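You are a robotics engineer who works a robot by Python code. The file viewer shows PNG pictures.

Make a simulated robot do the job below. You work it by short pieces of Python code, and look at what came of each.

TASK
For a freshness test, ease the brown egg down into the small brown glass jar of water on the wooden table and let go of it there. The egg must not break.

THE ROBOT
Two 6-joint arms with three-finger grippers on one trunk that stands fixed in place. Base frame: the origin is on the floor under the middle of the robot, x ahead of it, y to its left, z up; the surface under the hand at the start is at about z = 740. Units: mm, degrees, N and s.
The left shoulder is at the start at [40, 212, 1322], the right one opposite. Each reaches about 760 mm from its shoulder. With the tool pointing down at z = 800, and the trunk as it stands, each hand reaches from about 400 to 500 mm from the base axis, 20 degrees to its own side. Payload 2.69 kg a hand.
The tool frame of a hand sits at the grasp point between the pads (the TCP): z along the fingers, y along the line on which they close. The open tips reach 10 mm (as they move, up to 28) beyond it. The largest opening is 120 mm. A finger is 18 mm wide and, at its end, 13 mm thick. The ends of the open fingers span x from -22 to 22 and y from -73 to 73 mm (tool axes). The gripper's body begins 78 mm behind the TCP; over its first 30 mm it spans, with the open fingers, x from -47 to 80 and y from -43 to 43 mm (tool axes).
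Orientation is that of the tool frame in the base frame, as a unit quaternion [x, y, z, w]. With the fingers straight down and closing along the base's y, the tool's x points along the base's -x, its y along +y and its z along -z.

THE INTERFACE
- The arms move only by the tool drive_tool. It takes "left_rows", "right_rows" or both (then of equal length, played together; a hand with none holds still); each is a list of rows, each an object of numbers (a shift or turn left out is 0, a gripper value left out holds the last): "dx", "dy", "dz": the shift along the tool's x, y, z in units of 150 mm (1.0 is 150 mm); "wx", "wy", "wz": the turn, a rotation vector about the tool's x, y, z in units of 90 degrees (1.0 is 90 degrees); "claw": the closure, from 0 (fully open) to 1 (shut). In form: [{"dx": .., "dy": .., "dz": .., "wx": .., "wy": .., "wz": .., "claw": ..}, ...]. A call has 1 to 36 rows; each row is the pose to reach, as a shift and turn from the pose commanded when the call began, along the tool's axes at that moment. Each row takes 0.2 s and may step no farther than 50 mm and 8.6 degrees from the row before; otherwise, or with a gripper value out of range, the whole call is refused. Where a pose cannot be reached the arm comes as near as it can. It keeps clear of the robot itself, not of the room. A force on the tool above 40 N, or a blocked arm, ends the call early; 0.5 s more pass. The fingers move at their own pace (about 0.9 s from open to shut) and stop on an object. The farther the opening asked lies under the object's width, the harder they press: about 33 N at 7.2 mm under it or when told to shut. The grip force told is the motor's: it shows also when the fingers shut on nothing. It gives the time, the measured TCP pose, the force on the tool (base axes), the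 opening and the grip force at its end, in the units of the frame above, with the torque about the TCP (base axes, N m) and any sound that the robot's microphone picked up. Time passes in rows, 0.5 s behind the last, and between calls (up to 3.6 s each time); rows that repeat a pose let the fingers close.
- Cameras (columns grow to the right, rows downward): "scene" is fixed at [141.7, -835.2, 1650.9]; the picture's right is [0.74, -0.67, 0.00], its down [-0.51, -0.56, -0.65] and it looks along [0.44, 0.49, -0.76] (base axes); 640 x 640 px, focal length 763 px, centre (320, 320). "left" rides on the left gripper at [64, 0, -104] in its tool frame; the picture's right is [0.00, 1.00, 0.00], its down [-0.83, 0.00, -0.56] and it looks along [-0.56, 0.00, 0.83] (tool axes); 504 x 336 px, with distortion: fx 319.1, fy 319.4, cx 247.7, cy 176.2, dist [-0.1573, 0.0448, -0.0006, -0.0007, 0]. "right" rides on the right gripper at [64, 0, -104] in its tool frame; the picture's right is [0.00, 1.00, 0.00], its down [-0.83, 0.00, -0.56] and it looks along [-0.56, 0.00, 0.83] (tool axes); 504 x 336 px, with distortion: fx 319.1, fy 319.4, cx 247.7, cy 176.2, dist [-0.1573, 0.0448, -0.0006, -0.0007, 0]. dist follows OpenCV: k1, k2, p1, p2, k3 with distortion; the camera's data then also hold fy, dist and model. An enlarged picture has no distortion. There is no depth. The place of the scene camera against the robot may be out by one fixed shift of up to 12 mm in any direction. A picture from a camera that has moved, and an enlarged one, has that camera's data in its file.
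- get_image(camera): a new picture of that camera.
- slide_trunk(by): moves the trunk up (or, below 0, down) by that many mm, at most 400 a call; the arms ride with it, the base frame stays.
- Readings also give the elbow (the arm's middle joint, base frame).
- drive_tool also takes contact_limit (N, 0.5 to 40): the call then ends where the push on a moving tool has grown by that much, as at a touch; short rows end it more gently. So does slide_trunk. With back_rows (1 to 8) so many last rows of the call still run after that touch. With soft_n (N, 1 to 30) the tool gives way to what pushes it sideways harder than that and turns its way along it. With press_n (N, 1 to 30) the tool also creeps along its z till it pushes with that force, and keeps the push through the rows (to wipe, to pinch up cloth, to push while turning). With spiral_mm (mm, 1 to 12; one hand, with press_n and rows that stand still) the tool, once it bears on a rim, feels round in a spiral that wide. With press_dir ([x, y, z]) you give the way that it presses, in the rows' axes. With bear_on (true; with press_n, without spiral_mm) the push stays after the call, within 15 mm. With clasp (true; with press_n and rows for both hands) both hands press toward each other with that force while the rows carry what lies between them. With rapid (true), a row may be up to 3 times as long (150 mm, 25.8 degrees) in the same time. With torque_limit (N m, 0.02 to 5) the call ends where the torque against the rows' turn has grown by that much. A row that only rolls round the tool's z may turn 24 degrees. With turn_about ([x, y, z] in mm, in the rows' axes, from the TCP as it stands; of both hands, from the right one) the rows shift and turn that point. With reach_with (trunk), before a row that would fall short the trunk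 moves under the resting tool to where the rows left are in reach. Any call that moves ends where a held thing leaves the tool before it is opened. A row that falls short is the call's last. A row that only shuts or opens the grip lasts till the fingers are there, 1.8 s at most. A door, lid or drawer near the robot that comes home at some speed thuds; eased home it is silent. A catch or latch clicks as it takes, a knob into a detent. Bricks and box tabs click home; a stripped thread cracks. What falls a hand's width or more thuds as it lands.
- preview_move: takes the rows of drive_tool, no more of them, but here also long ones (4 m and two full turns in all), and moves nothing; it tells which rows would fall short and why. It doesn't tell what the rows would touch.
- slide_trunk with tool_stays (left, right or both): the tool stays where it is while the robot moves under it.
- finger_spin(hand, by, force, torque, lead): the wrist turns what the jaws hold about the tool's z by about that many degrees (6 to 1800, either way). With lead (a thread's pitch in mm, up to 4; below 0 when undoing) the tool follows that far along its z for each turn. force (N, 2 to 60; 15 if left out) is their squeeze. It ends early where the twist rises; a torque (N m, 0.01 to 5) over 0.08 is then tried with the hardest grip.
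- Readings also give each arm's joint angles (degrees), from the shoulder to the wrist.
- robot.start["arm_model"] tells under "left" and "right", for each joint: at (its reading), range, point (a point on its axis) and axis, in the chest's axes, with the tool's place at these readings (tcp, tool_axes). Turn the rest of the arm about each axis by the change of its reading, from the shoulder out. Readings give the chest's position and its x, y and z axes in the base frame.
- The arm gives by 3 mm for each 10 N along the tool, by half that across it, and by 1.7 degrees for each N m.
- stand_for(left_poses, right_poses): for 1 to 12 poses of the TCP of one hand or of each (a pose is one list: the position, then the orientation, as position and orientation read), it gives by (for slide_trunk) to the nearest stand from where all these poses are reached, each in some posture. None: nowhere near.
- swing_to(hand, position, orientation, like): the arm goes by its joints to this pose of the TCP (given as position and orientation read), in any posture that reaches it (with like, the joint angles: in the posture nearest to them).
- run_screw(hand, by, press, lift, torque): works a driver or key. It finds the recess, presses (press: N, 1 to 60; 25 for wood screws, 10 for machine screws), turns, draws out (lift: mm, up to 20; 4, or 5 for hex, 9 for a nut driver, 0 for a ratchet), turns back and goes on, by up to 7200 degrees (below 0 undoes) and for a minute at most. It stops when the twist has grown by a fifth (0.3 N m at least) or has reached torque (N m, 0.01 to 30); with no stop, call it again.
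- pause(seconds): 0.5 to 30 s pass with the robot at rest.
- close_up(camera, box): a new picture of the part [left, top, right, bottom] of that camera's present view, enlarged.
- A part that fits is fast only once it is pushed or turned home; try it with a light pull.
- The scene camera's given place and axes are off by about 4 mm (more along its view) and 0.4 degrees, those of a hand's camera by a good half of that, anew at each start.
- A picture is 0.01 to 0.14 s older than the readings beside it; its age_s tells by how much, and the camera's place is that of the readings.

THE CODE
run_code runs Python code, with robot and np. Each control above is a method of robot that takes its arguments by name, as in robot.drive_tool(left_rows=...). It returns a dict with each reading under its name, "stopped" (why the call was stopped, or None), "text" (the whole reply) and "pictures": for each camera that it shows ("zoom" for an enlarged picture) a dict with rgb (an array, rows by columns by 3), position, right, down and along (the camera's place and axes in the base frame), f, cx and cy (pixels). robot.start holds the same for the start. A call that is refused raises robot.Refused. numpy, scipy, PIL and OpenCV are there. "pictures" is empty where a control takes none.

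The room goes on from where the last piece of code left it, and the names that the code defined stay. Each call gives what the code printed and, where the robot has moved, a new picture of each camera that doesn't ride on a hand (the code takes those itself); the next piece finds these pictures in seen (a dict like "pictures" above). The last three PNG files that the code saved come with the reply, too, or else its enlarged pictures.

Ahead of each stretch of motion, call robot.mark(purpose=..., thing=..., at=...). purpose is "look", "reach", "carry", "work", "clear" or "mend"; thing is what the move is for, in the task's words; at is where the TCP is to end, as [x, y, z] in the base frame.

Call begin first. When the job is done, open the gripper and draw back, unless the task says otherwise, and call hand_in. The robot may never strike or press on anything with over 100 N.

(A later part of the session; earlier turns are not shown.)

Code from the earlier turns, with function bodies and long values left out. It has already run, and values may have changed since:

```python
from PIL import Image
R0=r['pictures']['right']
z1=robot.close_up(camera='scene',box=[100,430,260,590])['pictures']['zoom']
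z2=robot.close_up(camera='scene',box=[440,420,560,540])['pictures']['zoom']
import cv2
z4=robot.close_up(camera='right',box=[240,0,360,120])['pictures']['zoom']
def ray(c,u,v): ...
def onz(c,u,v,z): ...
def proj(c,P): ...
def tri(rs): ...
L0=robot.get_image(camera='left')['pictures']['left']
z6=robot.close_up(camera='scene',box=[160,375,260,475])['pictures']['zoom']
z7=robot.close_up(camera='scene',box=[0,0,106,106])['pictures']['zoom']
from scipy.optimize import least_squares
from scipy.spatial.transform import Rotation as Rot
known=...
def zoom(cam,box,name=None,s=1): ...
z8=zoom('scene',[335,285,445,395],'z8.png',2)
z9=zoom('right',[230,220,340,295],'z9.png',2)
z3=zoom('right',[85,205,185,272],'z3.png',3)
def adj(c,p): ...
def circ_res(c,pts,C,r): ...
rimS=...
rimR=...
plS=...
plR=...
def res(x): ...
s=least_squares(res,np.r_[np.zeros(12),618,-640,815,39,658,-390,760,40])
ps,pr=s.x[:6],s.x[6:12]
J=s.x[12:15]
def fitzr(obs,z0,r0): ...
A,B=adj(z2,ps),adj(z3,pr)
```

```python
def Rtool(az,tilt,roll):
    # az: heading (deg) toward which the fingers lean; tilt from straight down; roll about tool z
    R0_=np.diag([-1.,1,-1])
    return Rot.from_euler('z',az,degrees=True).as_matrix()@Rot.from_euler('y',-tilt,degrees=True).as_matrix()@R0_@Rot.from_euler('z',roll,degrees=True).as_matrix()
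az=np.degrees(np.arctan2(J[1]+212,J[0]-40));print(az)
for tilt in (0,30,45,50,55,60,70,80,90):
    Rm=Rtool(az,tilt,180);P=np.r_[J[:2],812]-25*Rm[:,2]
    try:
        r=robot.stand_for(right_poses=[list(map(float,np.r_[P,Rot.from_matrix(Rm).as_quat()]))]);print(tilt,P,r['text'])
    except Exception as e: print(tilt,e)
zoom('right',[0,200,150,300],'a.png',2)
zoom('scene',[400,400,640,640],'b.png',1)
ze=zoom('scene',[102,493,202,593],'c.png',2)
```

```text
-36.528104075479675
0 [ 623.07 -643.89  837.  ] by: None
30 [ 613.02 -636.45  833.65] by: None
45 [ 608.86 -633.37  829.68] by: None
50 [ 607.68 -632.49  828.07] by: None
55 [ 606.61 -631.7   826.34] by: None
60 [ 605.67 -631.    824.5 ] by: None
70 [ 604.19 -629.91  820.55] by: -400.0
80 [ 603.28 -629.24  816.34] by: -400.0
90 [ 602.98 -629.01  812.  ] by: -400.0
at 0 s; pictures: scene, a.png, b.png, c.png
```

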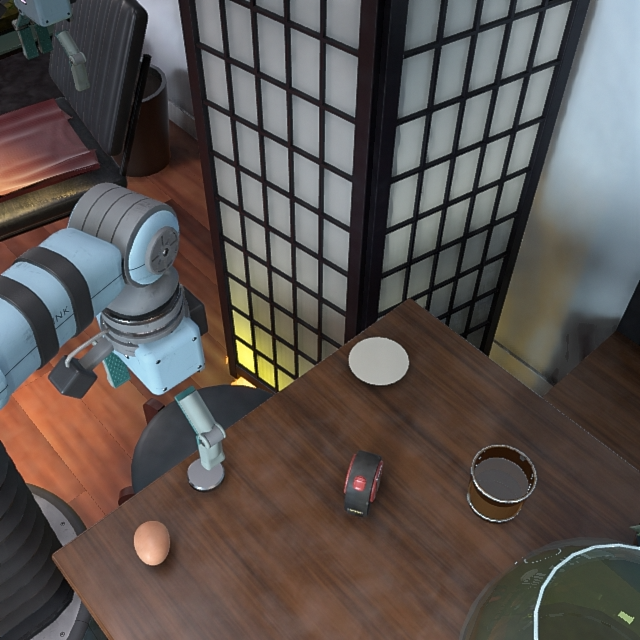

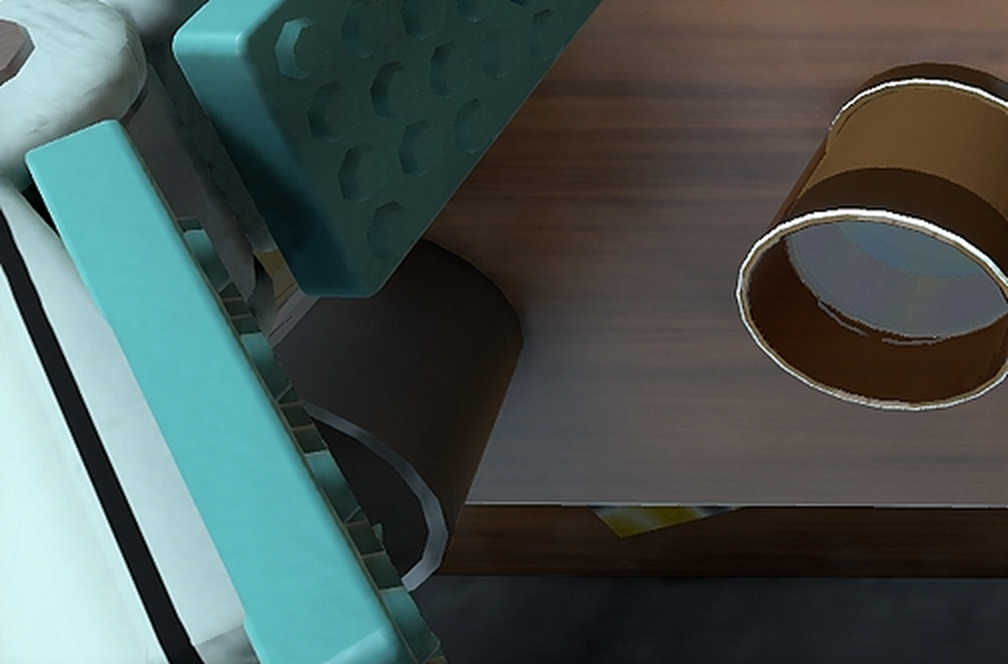

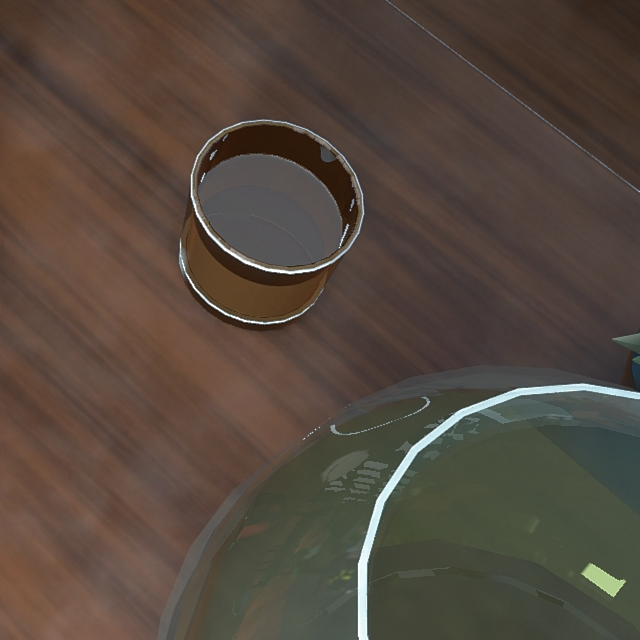

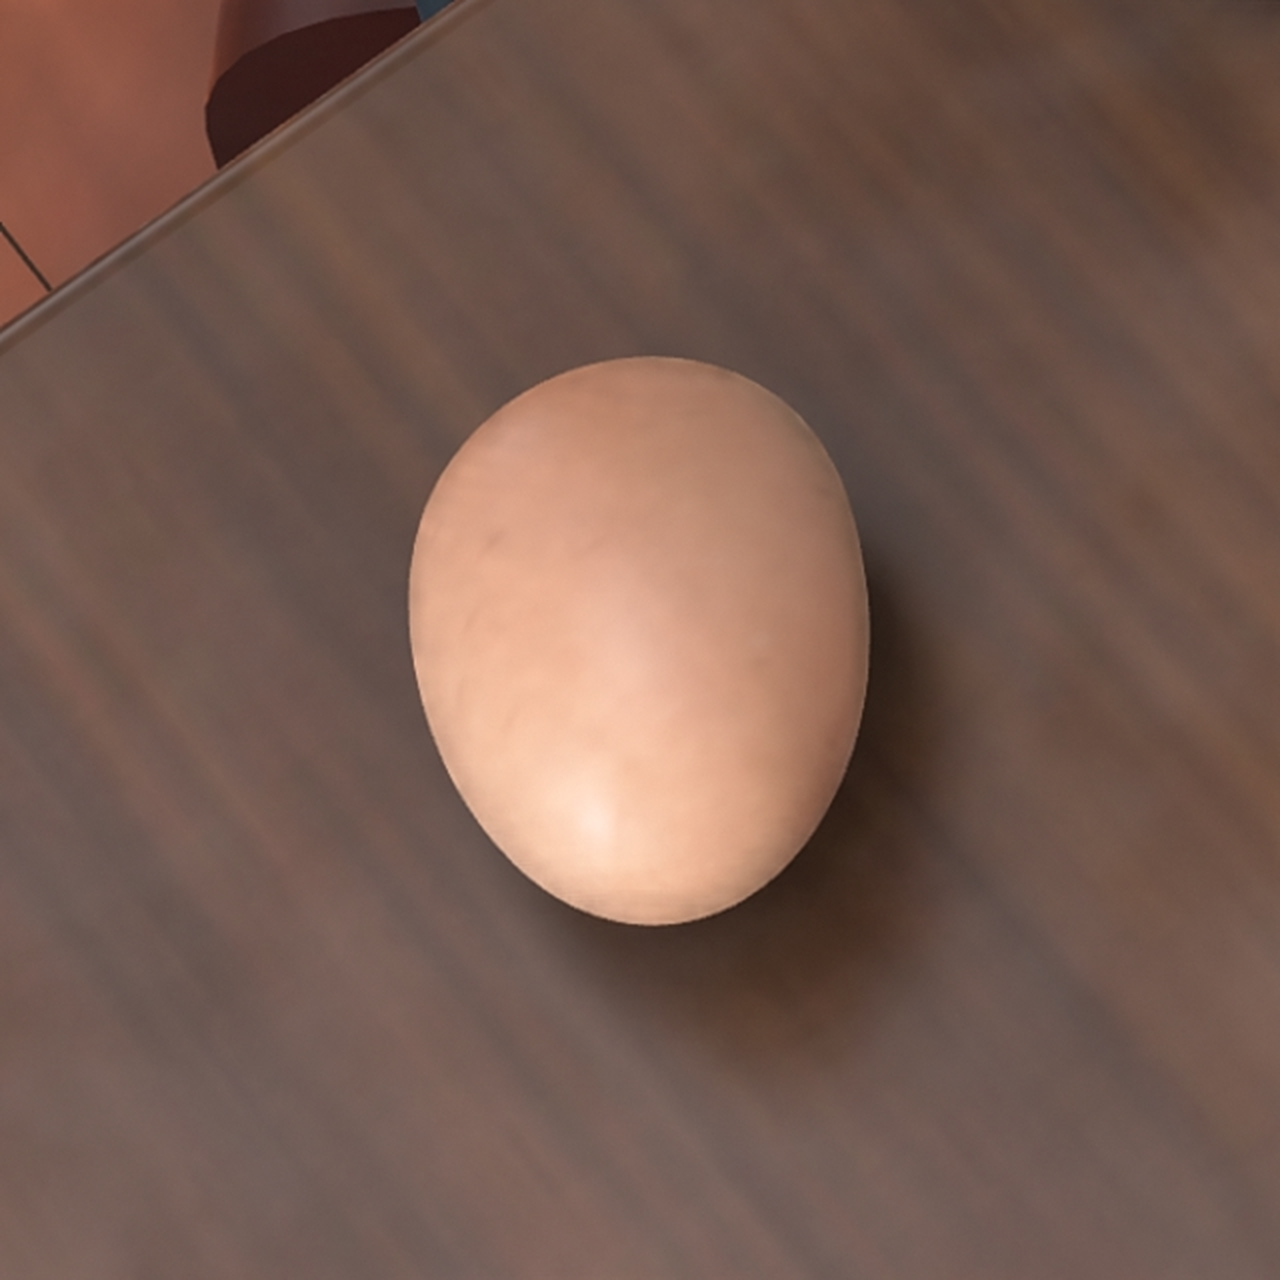

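```python
AM=robot.start['arm_model']['right']
at=np.array(AM['at']);rng=np.array(AM['range']);pts0=np.array(AM['point']);ax0=np.array(AM['axis'])
CH=np.array([0.1,-0.5,1322.0])
def fk(q,dz=0,full=False):
    Rm=np.eye(3);t=np.zeros(3);ps_=[];Rs=[]
    for i in range(7):
        ps_.append(Rm@pts0[i]+t)
        if i!=2:
            a=ax0[i]/np.linalg.norm(ax0[i]);Ri=Rot.from_rotvec(a*np.radians(q[i]-at[i])).as_matrix()
            t=Rm@(pts0[i]-Ri@pts0[i])+t;Rm=Rm@Ri
        Rs.append(Rm)
    o=CH+[0,0,dz]
    P=Rm@np.array(AM['tcp'])+t+o;T=Rm@np.array(AM['tool_axes']).T
    return (P,T,np.array(ps_)+o) if full else (P,T)
idx=[0,1,3,4,5,6]
def ik(P,T,dz,q0):
    def f(x):
        q=np.zeros(7);q[idx]=x;p,t=fk(q,dz)
        return np.r_[p-P,300*Rot.from_matrix(t@T.T).as_rotvec()]
    x0=np.clip(np.array(q0,float)[idx],rng[idx,0]+.01,rng[idx,1]-.01)
    s=least_squares(f,x0,bounds=(rng[idx,0],rng[idx,1]),max_nfev=60)
    q=np.zeros(7);q[idx]=s.x
    return q,np.linalg.norm(s.fun)
for e in (2,10,20,30,40,50,60):
    q=np.array([70,36,0,e,0,0,0.]);P,T,pp=fk(q,0,True);print(e,np.linalg.norm(pp[5]-pp[1]))
for roll in (0,90,-90,150,-150):
  o=[]
  for tilt in (50,55,58,60,63,66,70):
    Rm=Rtool(az,tilt,roll);P=np.r_[J[:2],812]-25*Rm[:,2]
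    o.append((tilt,robot.stand_for(right_poses=[list(map(float,np.r_[P,Rot.from_matrix(Rm).as_quat()]))])['by']))
  print(roll,o)
zs1=zoom('scene',[312,435,412,535],'a.png',2)
zs2=zoom('right',[150,142,252,210],'b.png',2)
Image.fromarray(L0['rgb']).resize((1008,672)).save('c.png')
```

```text
2 532.9083257465776
10 534.8398402034233
20 533.6275619395755
30 528.3960029206308
40 519.1862432922072
50 506.0707280968822
60 489.1529302226238
0 [(50, None), (55, None), (58, None), (60, None), (63, -400.0), (66, -400.0), (70, -400.0)]
90 [(50, None), (55, None), (58, None), (60, None), (63, -400.0), (66, -400.0), (70, -400.0)]
-90 [(50, None), (55, None), (58, None), (60, None), (63, -400.0), (66, -400.0), (70, -400.0)]
150 [(50, None), (55, None), (58, None), (60, None), (63, -400.0), (66, -400.0), (70, -400.0)]
-150 [(50, None), (55, None), (58, None), (60, None), (63, -400.0), (66, -400.0), (70, -400.0)]
at 0 s; pictures: scene, a.png, b.png, c.png
```

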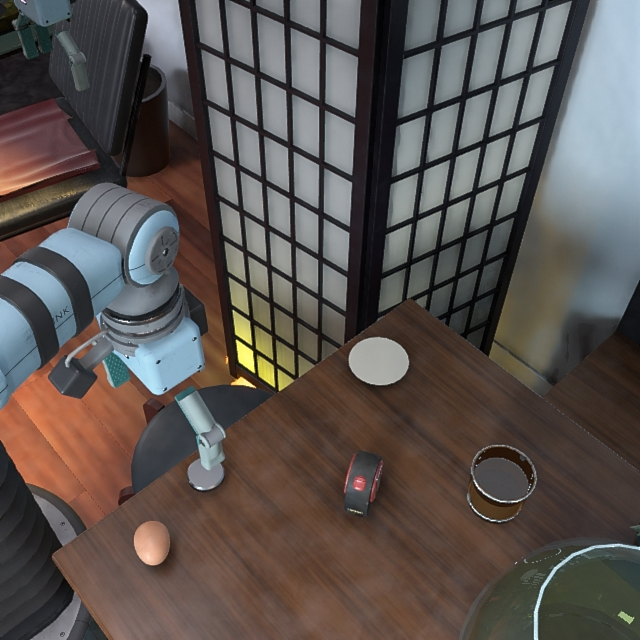

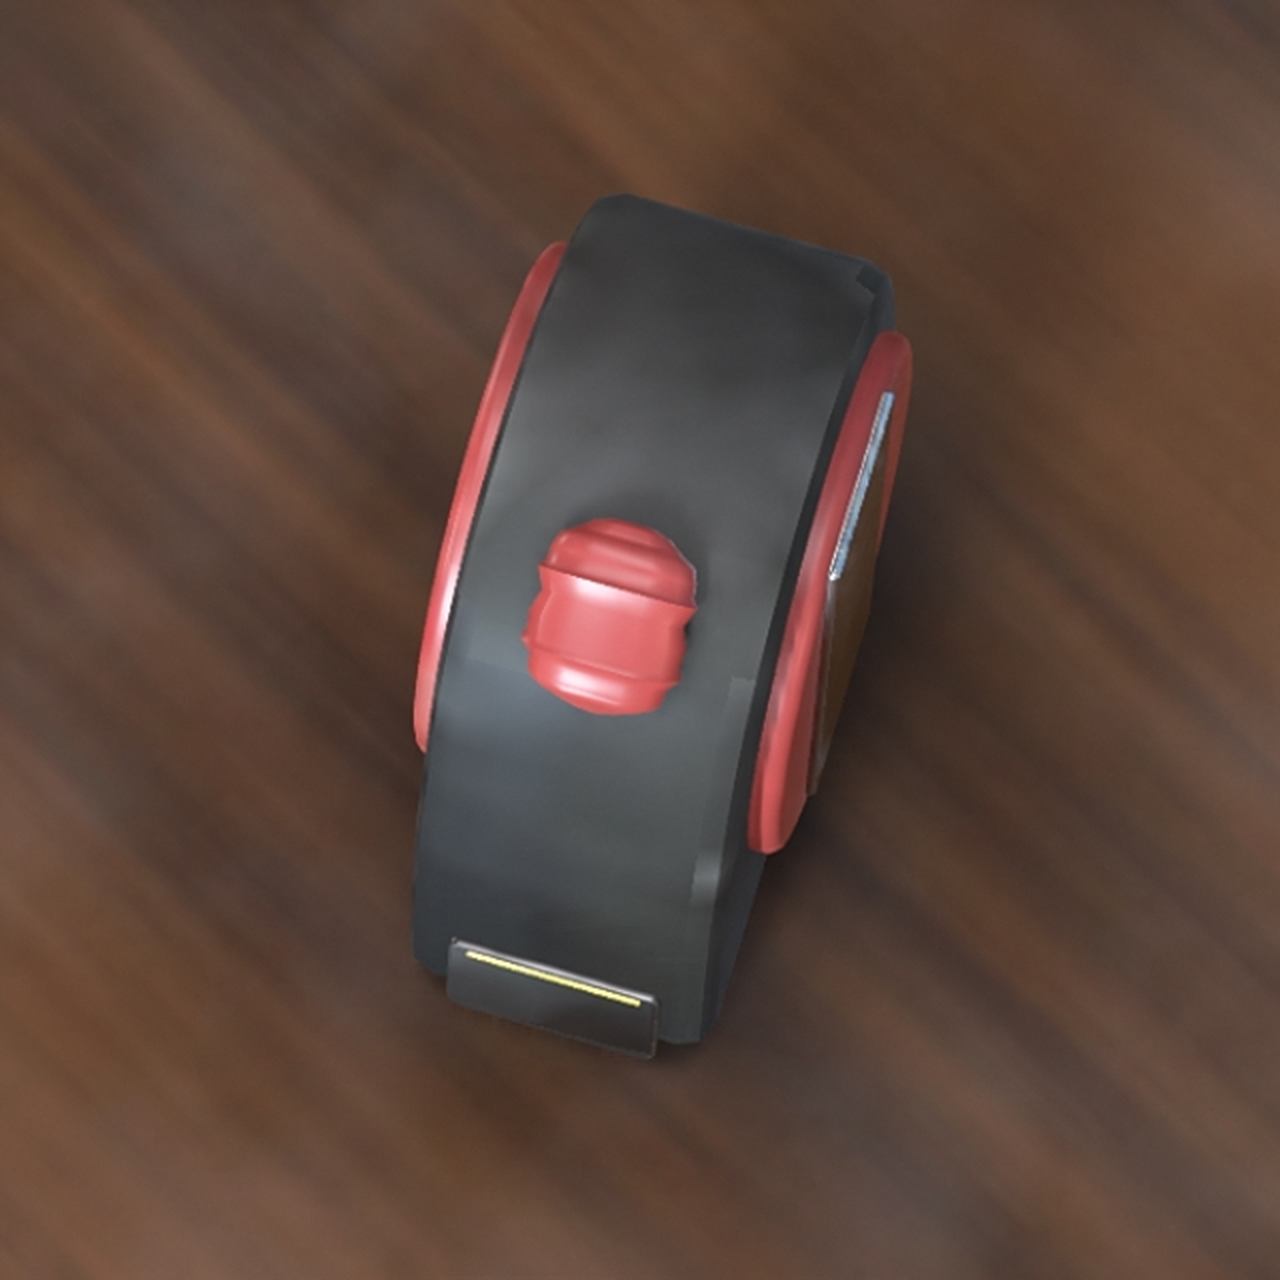

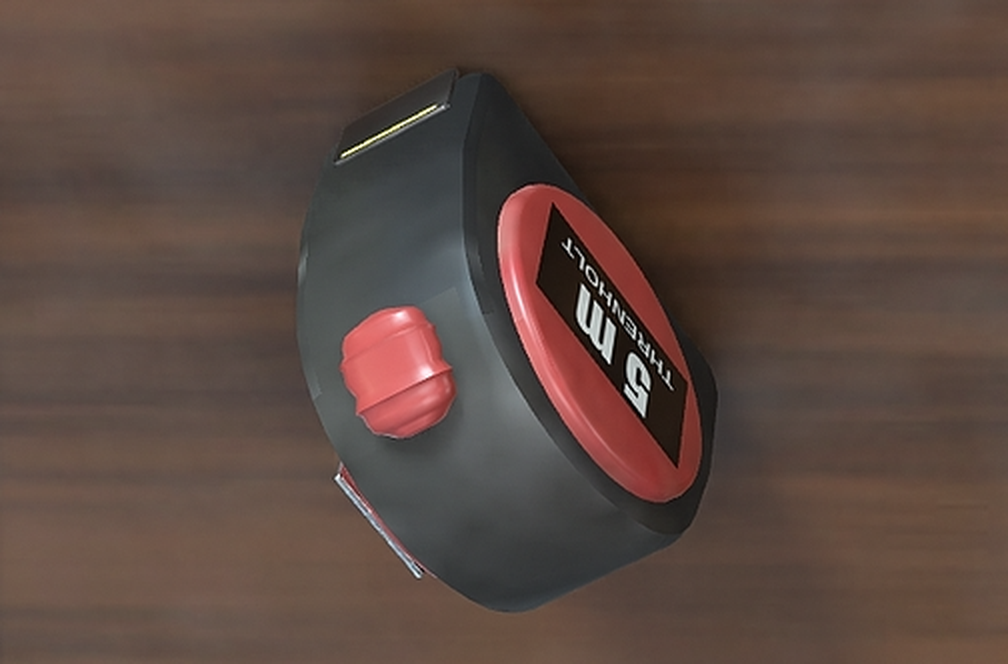

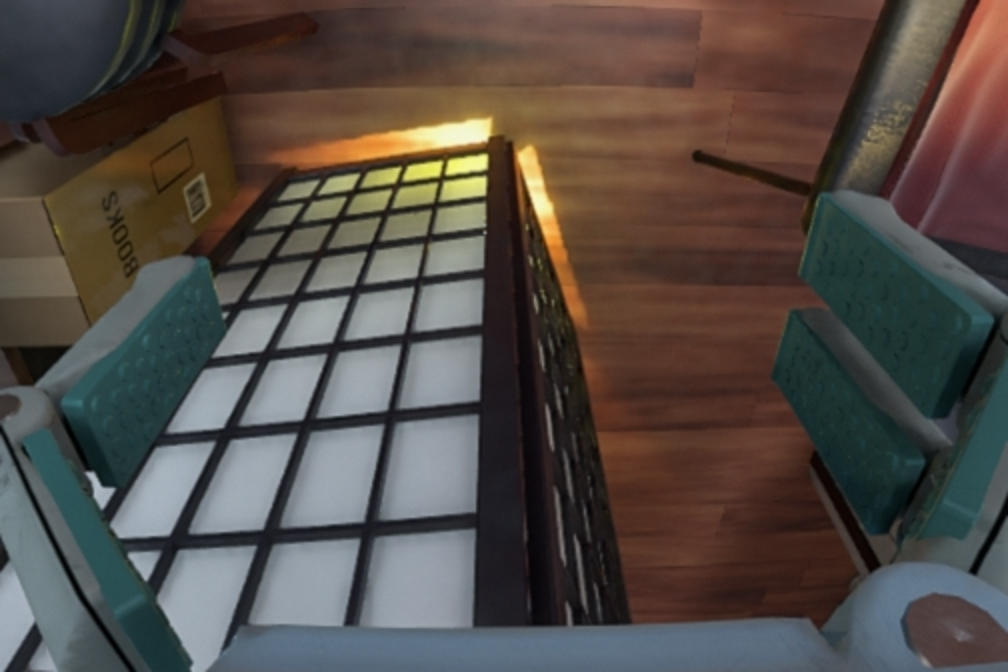

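```python
A1,B1=adj(zs1,ps),adj(zs2,pr)
print('button',tri([ray(A1,618/2,590/2),ray(B1,403/2,390/2)]))
print('hook',tri([ray(A1,468/2,953/2),ray(B1,437/2,105/2)]),tri([ray(A1,640/2,1004/2),ray(B1,342/2,156/2)]))
print('side disc',tri([ray(A1,478/2,497/2),ray(B1,606/2,345/2)]))
print('far corner',onz(B1,715/2,385/2,744),'near',onz(B1,487/2,72/2,744))
# bowl
zb=adj(zoom('scene',[400,400,640,640]),ps)
bp=[(365,635),(363,565),(379,503),(412,452),(460,413),(517,392),(583,387),(636,396)]
for z in (850,900,950,1000):
    s_=least_squares(lambda x:circ_res(zb,bp,np.r_[x[:2],z],x[2]),[500,-900,100]);print('bowl rim',z,s_.x)
for uv in [(0,115),(20,130),(35,145),(44,158)]:
    print([onz(adj(R0,pr),*uv,z).round() for z in (800,850,900)])
for uv in [(160,635),(185,550),(240,490),(320,430),(420,385),(520,366)]:
    print([onz(zb,*uv,z).round() for z in (800,850,900)])
# egg
def eggmask(img):
    im=cv2.GaussianBlur(img,(3,3),0).astype(int)
    m=((im[...,0]>135)&(im[...,0]-im[...,2]>35)).astype(np.uint8)
    m=cv2.morphologyEx(m,cv2.MORPH_OPEN,np.ones((5,5)))
    cs,_=cv2.findContours(m,cv2.RETR_EXTERNAL,cv2.CHAIN_APPROX_NONE)
    return max(cs,key=cv2.contourArea)[:,0,:].astype(float)
ce=eggmask(ze['rgb']);print(ce.min(0),ce.max(0))
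state=dict(P=np.array(robot.start['right_position']),T=Rot.from_quat(robot.start['right_orientation']).as_matrix())
def row(P,T,claw=None,base=None):
    b=base or state
    d=b['T'].T@(np.array(P)-b['P'])/150;w=Rot.from_matrix(b['T'].T@T).as_rotvec()/(np.pi/2)
    r=dict(dx=d[0],dy=d[1],dz=d[2],wx=w[0],wy=w[1],wz=w[2])
    if claw is not None:r['claw']=claw
    return {k:float(v) for k,v in r.items()}
for wd in (505,515,522,528,532,536):
    T=Rtool(az,55,0);W=np.array([40+wd*np.cos(np.radians(az)),-212+wd*np.sin(np.radians(az)),1322]);P=W+220.4*T[:,2]
    print(wd,robot.preview_move(right_rows=[row(P,T)])['text'])
```

```text
button (array([ 485.27, -530.35,  806.35]), [np.float64(0.17464083896754623), np.float64(0.17464083896761934)])
hook (array([ 466.92, -530.91,  755.54]), [np.float64(0.1976039455948876), np.float64(0.19760394559479832)]) (array([ 475.82, -546.43,  755.75]), [np.float64(0.26992064504311525), np.float64(0.2699206450432575)])
side disc (array([ 492.81, -504.25,  782.05]), [np.float64(0.8759078110682479), np.float64(0.8759078110683669)])
far corner [ 527.05 -491.15  744.  ] near [ 467.62 -524.66  744.  ]
bowl rim 850 [ 550.7  -867.1   102.76]
bowl rim 900 [ 524.89 -865.29   96.38]
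bowl rim 950 [ 499.08 -863.49   89.99]
bowl rim 1000 [ 473.27 -861.68   83.61]
[array([ 383., -782.,  800.]), array([ 363., -738.,  850.]), array([ 343., -693.,  900.])]
[array([ 406., -761.,  800.]), array([ 383., -719.,  850.]), array([ 360., -677.,  900.])]
[array([ 429., -746.,  800.]), array([ 403., -706.,  850.]), array([ 377., -667.,  900.])]
[array([ 450., -739.,  800.]), array([ 421., -701.,  850.]), array([ 392., -662.,  900.])]
[array([ 435., -737.,  800.]), array([ 418., -743.,  850.]), array([ 400., -749.,  900.])]
[array([ 469., -722.,  800.]), array([ 450., -728.,  850.]), array([ 430., -735.,  900.])]
[array([ 506., -721.,  800.]), array([ 485., -728.,  850.]), array([ 463., -734.,  900.])]
[array([ 553., -727.,  800.]), array([ 529., -734.,  850.]), array([ 504., -740.,  900.])]
[array([ 602., -744.,  800.]), array([ 575., -749.,  850.]), array([ 548., -755.,  900.])]
[array([ 643., -768.,  800.]), array([ 613., -772.,  850.]), array([ 583., -777.,  900.])]
[204. 179.] [426. 462.]
505 every row is in reach
515 every row is in reach
522 every row is in reach
528 every row is in reach
532 every row is in reach
536 every row is in reach
at 0 s; pictures: scene, 065_zoom.png
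```

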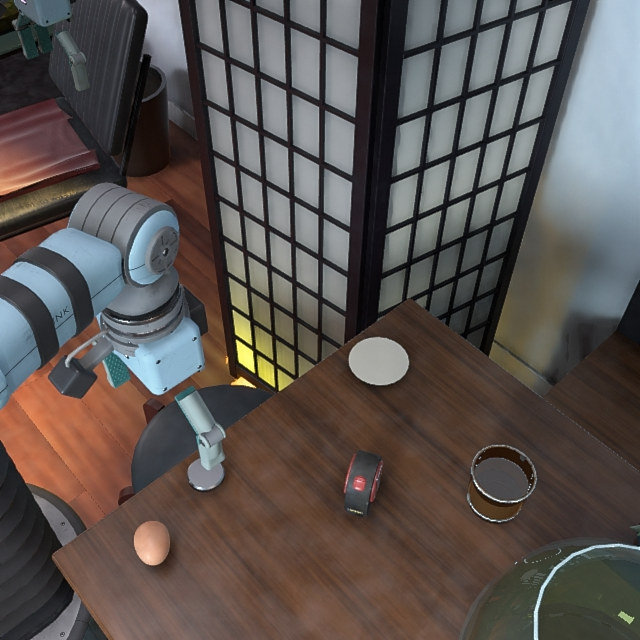

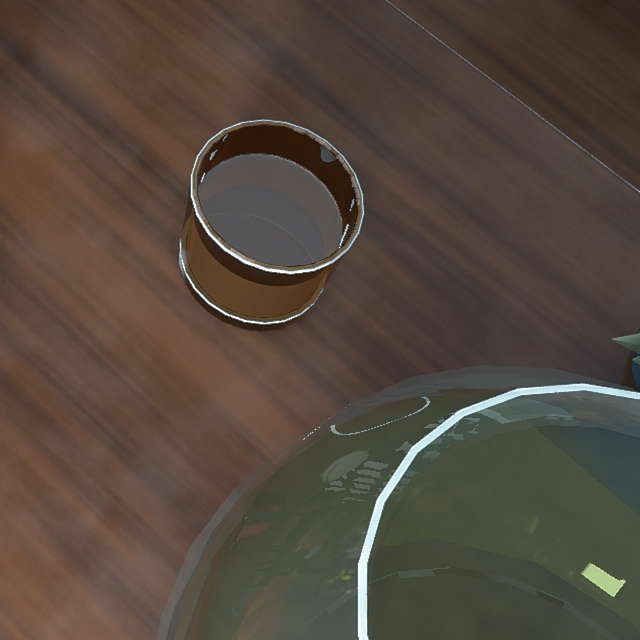

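```python
def edgepts(img,c0,r0,r1,n=72,w=(1,.6,.3)):
    from scipy.ndimage import map_coordinates,gaussian_filter
    g=gaussian_filter(img.astype(float)@np.array(w),.8);out=[]
    for a in np.linspace(0,2*np.pi,n,endpoint=False):
        r=np.arange(r0,r1,.25);x=c0[0]+r*np.cos(a);y=c0[1]+r*np.sin(a)
        v=map_coordinates(g,[y,x],order=1,mode='nearest');d=v[4:]-v[:-4];k=np.argmin(d)+2
        out.append((x[k],y[k]))
    return np.array(out)
ep=edgepts(ze['rgb'],(320,320),95,160)
# egg as a solid of revolution; x: centre(3), heading, pitch, a, b, k1, k2
def eggpts(x,nu=90,nv=120):
    u=np.cos(np.linspace(0,np.pi,nu));r=x[6]*np.sqrt(1-u*u)*(1+x[7]*u+x[8]*u*u)
    h,p=np.radians(x[3:5]);a=np.array([np.cos(h)*np.cos(p),np.sin(h)*np.cos(p),np.sin(p)])
    return x[:3]+np.outer(u*x[5],a),r,a
def egg_res(x,c,pts):
    # support-function residual: tangent planes through the camera
    C,r,a=eggpts(x);o=np.array(c['position']);D=np.array([ray(c,*p)[1] for p in pts])
    m=x[:3]-o;dist=np.linalg.norm(m);m/=dist;e1=np.cross(m,[0,1,0.]);e1/=np.linalg.norm(e1);e2=np.cross(m,e1)
    t=np.linspace(0,2*np.pi,36,endpoint=False);E=np.outer(np.cos(t),e1)+np.outer(np.sin(t),e2)
    hh=((D@E.T)/(D@m)[:,None]).max(0);N=E-np.outer(hh,m);N/=np.linalg.norm(N,axis=1)[:,None]
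    return (((C-o)@N.T)+np.outer(r,np.sqrt(1-(N@a)**2))).max(0)
ZE=adj(ze,ps)
def f(x):
    C,r,a=eggpts(x);low=(C[:,2]-r*np.sqrt(1-a[2]**2)).min()
    return np.r_[egg_res(x,ZE,ep)/.1,(low-742)/.1,x[4]/5]
s=least_squares(f,[260,-393,763.5,-130,0,27.5,21.5,-.1,0]);EG=s.x;print(EG,s.cost)
C,r_,a=eggpts(EG);print('widest',r_.max()*2,(C[r_.argmax()]-EG[:3])@a)
def Tpick(h,beta):
    a=np.array([np.cos(np.radians(h)),np.sin(np.radians(h)),0]);b=np.radians(beta)
    z=a*np.sin(b)+np.array([0,0,-1.])*np.cos(b);x=a*np.cos(b)+np.array([0,0,1.])*np.sin(b)
    return np.stack([x,np.cross(z,x),z],1)
for beta in (0,12):
  for dz in (0,-80,-120,-160,-200,-240):
    T=Tpick(EG[3],beta);P=EG[:3]-T@[8,0,18];q,e=ik(P,T,dz,at);print(beta,dz,q,round(e,1),fk(q,dz,True)[2][3])
im=ze['rgb'].copy()
for p in ep: cv2.circle(im,tuple(int(round(v)) for v in p),1,(0,255,0),-1)
Image.fromarray(im).save('a.png')
zg=zoom('scene',[30,250,230,450],'b.png',2)
```

```text
[ 253.91 -404.51  763.44 -115.11   -0.62   26.98   21.27   -0.13    0.1 ] 4.340767856663096
widest 42.97538864693257 -4.267467664673638
0 0 [ -8.8   33.12   0.    85.81  33.56 -77.69 -67.23] 0.0 [  29.67 -372.6  1075.28]
0 -80 [-13.04  44.96   0.   104.16  43.58 -87.12 -54.91] 0.0 [  20.04 -419.57 1033.86]
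0 -120 [-14.33  52.8    0.   111.33  50.53 -88.99 -48.04] 0.0 [  22.84 -445.92 1023.63]
0 -160 [-15.66  62.62   0.   117.31  58.84 -87.9  -40.83] 0.0 [  30.17 -472.7  1024.92]
0 -200 [-19.04  76.94   0.   122.08  68.97 -80.61 -33.26] 0.0 [  44.47 -497.94 1050.61]
0 -240 [-20.04  89.98   0.   124.6   78.4  -74.46 -28.63] 7.7 [  65.87 -505.49 1072.66]
12 0 [ -4.64  24.54   0.    86.03  13.72 -86.64 -65.43] 0.0 [  45.92 -334.2  1054.1 ]
12 -80 [  -6.72   32.78    0.    104.82   22.46 -102.19  -58.49] 0.0 [  38.54 -371.14  994.13]
12 -120 [  -6.17   37.84    0.    112.23   28.63 -108.72  -53.76] 0.0 [  42.54 -392.26  969.01]
12 -160 [  -4.54   43.47    0.    118.46   36.25 -114.24  -48.14] 0.0 [  50.65 -414.11  947.91]
12 -200 [  -3.82   52.49    0.    123.87   47.8  -115.    -40.25] 5.9 [  55.61 -444.94  942.23]
12 -240 [  -1.51   61.29    0.    128.01   59.19 -115.    -33.07] 8.6 [  63.85 -469.52  940.73]
at 0 s; pictures: a.png, b.png
```

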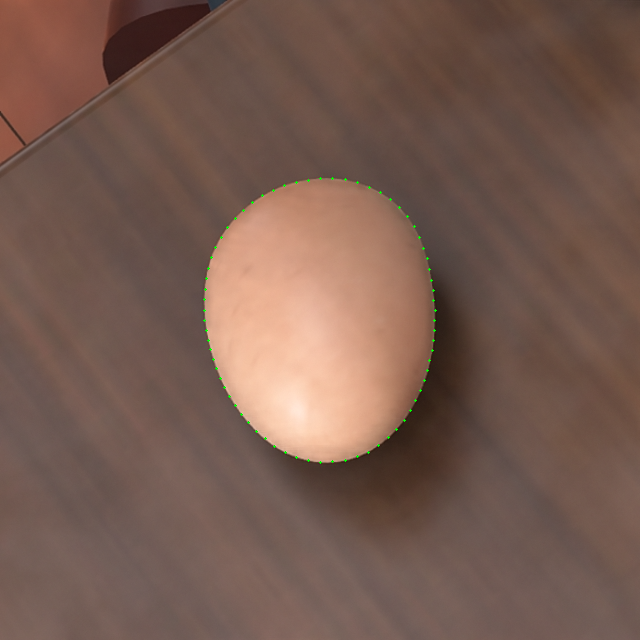

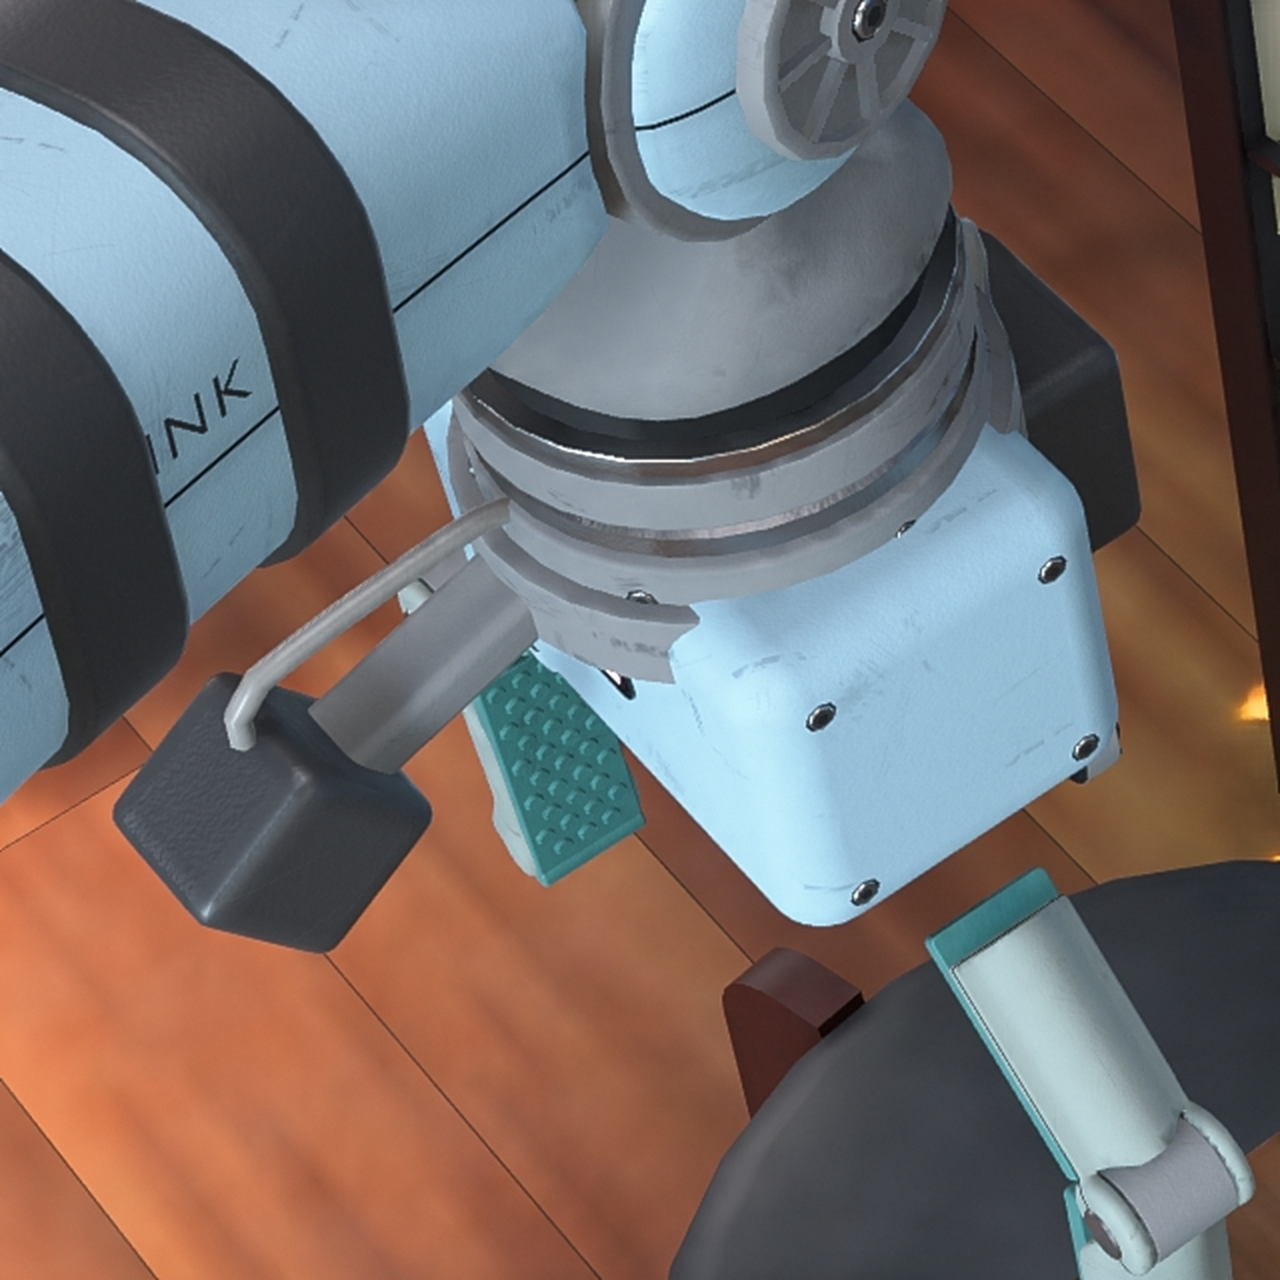

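```python
from scipy.spatial.transform import Slerp
def show(r):
    print('stopped:',r['stopped'],'t',r.get('time'))
    for k in('right_position','right_orientation','right_force','right_ft_torque','right_opening','right_finger_force','right_joint angles','right_elbow','chest position'):
        if k in r: print(' ',k,r[k])
    for k in r:
        if 'sound' in k or 'heard' in k: print(' ',k,r[k])
def meas(r): return np.array(r['right_position']),Rot.from_quat(r['right_orientation']).as_matrix()
def ease(n):
    t=np.arange(1,n+1)/n;return t*t*(3-2*t)
def line(P,T,n,c0=None,c1=None):
    sl=Slerp([0,1],Rot.from_matrix([state['T'],T]))
    return [(state['P']+(P-state['P'])*u,sl(u).as_matrix(),None if c1 is None else c0+(c1-c0)*u) for u in ease(n)]
def go(path,**kw):
    r=robot.drive_tool(right_rows=[row(*p) for p in path],**kw)
    if r['stopped'] is None: state['P'],state['T']=np.array(path[-1][0]),path[-1][1]
    else: state['P'],state['T']=meas(r)
    show(r);return r
Tg=Tpick(EG[3],12);Pg=EG[:3]-Tg@[8,0,18];Ppre=Pg-50*Tg[:,2]
print(Pg,Ppre,ik(Ppre,Tg,-100,at),ik(Pg,Tg,-100,at))
robot.mark(purpose='reach',thing='the brown egg',at=[float(v) for v in Pg])
r=robot.slide_trunk(by=-100);show(r)
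state['P'],state['T']=meas(r)
path=line(Ppre,Tg,14,0,0.5)
path=[(p,t,min(0.5,0.05*(i+1))) for i,(p,t,c) in enumerate(path)]
pv=robot.preview_move(right_rows=[row(*p) for p in path])['text'];print(pv)
if pv.startswith('every row'):
    r=go(path);print(r['text'])
    R1=robot.get_image(camera='right')['pictures']['right'];Image.fromarray(R1['rgb']).resize((1008,672),Image.LANCZOS).save('a.png')
```

```text
[ 258.82 -394.04  779.39] [ 263.23 -384.62  828.29] (array([  -3.62,   38.9 ,    0.  ,  117.04,   31.32, -115.  ,  -51.01]), np.float64(0.8291177674005967)) (array([  -6.57,   35.23,    0.  ,  108.67,   25.37, -105.57,  -56.24]), np.float64(3.1736570500658566e-13))
stopped: None t 1.7
  right_position [299.5, -451.0, 963.4]
  right_orientation [0.0, 1.0, 0.0, -0.001]
  right_force [0.2, 0.6, 0.0]
  right_ft_torque [-0.01, -0.01, 0.03]
  right_opening 119.9
  right_finger_force 0.1
  right_joint angles [-6.8, 88.9, 0.0, 109.4, 86.6, -83.9, 19.6]
  right_elbow [69.7, -506.4, 1212.1]
  chest position [0.6, -0.3, 1221.3]
every row is in reach
stopped: None t 5.0
  right_position [263.7, -385.6, 829.6]
  right_orientation [-0.535, 0.839, -0.056, -0.087]
  right_force [-0.3, 0.7, 0.3]
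  right_ft_torque [-0.01, 0.01, -0.01]
  right_opening 60.5
  right_finger_force 0.1
  right_joint angles [-3.5, 39.1, 0.0, 117.1, 31.7, -115.1, -51.0]
  right_elbow [52.2, -395.0, 990.4]
  chest position [0.8, -0.3, 1221.6]
time: 5.0
left_position: [551.9, 211.9, 920.4]
left_orientation: [-0.001, 1.0, 0.0, 0.0]
left_force: [0.1, -0.6, 0.3]
left_ft_torque: [-0.01, 0.0, -0.02]
left_opening: 120.0
left_finger_force: 0.0
left_joint angles: [62.6, 0.0, 0.0, 41.0, 0.0, -103.6, 0.1]
left_elbow: [310.6, 208.1, 1111.7]
right_position: [263.7, -385.6, 829.6]
right_orientation: [-0.535, 0.839, -0.056, -0.087]
right_force: [-0.3, 0.7, 0.3]
right_ft_torque: [-0.01, 0.01, -0.01]
right_opening: 60.5
right_finger_force: 0.1
right_joint angles: [-3.5, 39.1, 0.0, 117.1, 31.7, -115.1, -51.0]
right_elbow: [52.2, -395.0, 990.4]
right joints allow a turn about the tool's z of: [220.0, -120.0]
trunk travel left (down, up): [-349.0, 149.0]
chest position: [0.8, -0.3, 1221.6]
chest axes: [[1.0, 0.0, -0.0002], [0.0, 1.0, 0.0001], [0.0002, -0.0001, 1.0]]
at 5 s; pictures: scene, a.png
```

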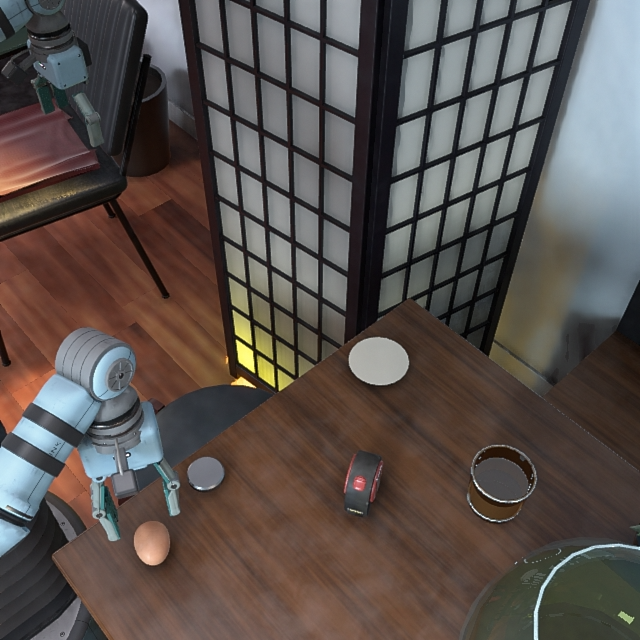

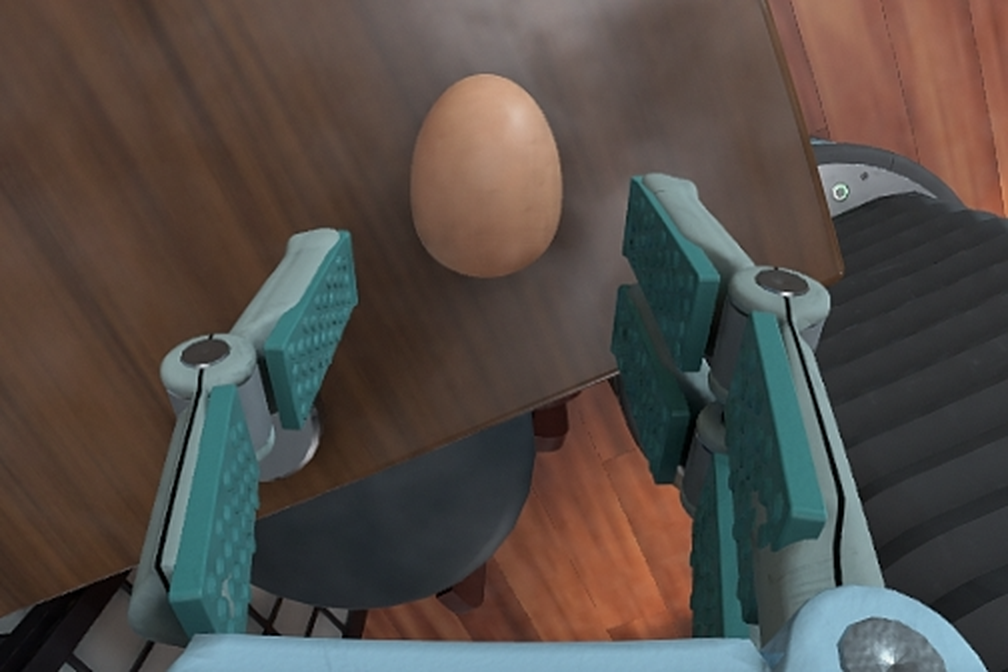

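```python
r1=r
e1=zoom('right',[153,28,333,148],'a.png',2)
f1=zoom('right',[60,60,430,306],'b.png',3)
s1=zoom('scene',[80,462,190,572],'c.png',2)
print({k:v for k,v in R1.items() if k!='rgb'})
P1,T1=meas(r1)
def intool(c,P,T):
    c=dict(c);c['position']=T.T@(np.array(c['position'])-P)
    for k in('right','down','along'): c[k]=T.T@np.array(c[k])
    return c
np.set_printoptions(precision=4)
print({k:v for k,v in intool(R1,P1,T1).items() if k in('position','right','down','along')})
print({k:v for k,v in intool(R0,*meas(robot.start)).items() if k in('position','right','down','along')})
np.set_printoptions(precision=2)
```

```text
{'position': array([ 246.1, -420.9,  945. ]), 'right': array([-0.91,  0.42,  0.  ]), 'down': array([0.39, 0.84, 0.37]), 'along': array([ 0.16,  0.34, -0.93]), 'f': 319.1, 'cx': 247.7, 'cy': 176.2, 'fy': 319.4, 'dist': array([-0.16,  0.04, -0.  , -0.  ,  0.  ]), 'model': 'radial', 'age_s': 0.039}
{'position': array([  62.3278,    0.9682, -104.8204]), 'right': array([ 0.0034,  1.    , -0.0011]), 'down': array([-0.8311,  0.0021, -0.5562]), 'along': array([-0.5562,  0.0028,  0.8312])}
{'position': array([  64.3107,   -0.0716, -105.1716]), 'right': array([0.0009, 1.    , 0.0018]), 'down': array([-0.8303,  0.0016, -0.5573]), 'along': array([-0.5573, -0.0009,  0.8303])}
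at 5 s; pictures: a.png, b.png, c.png
```

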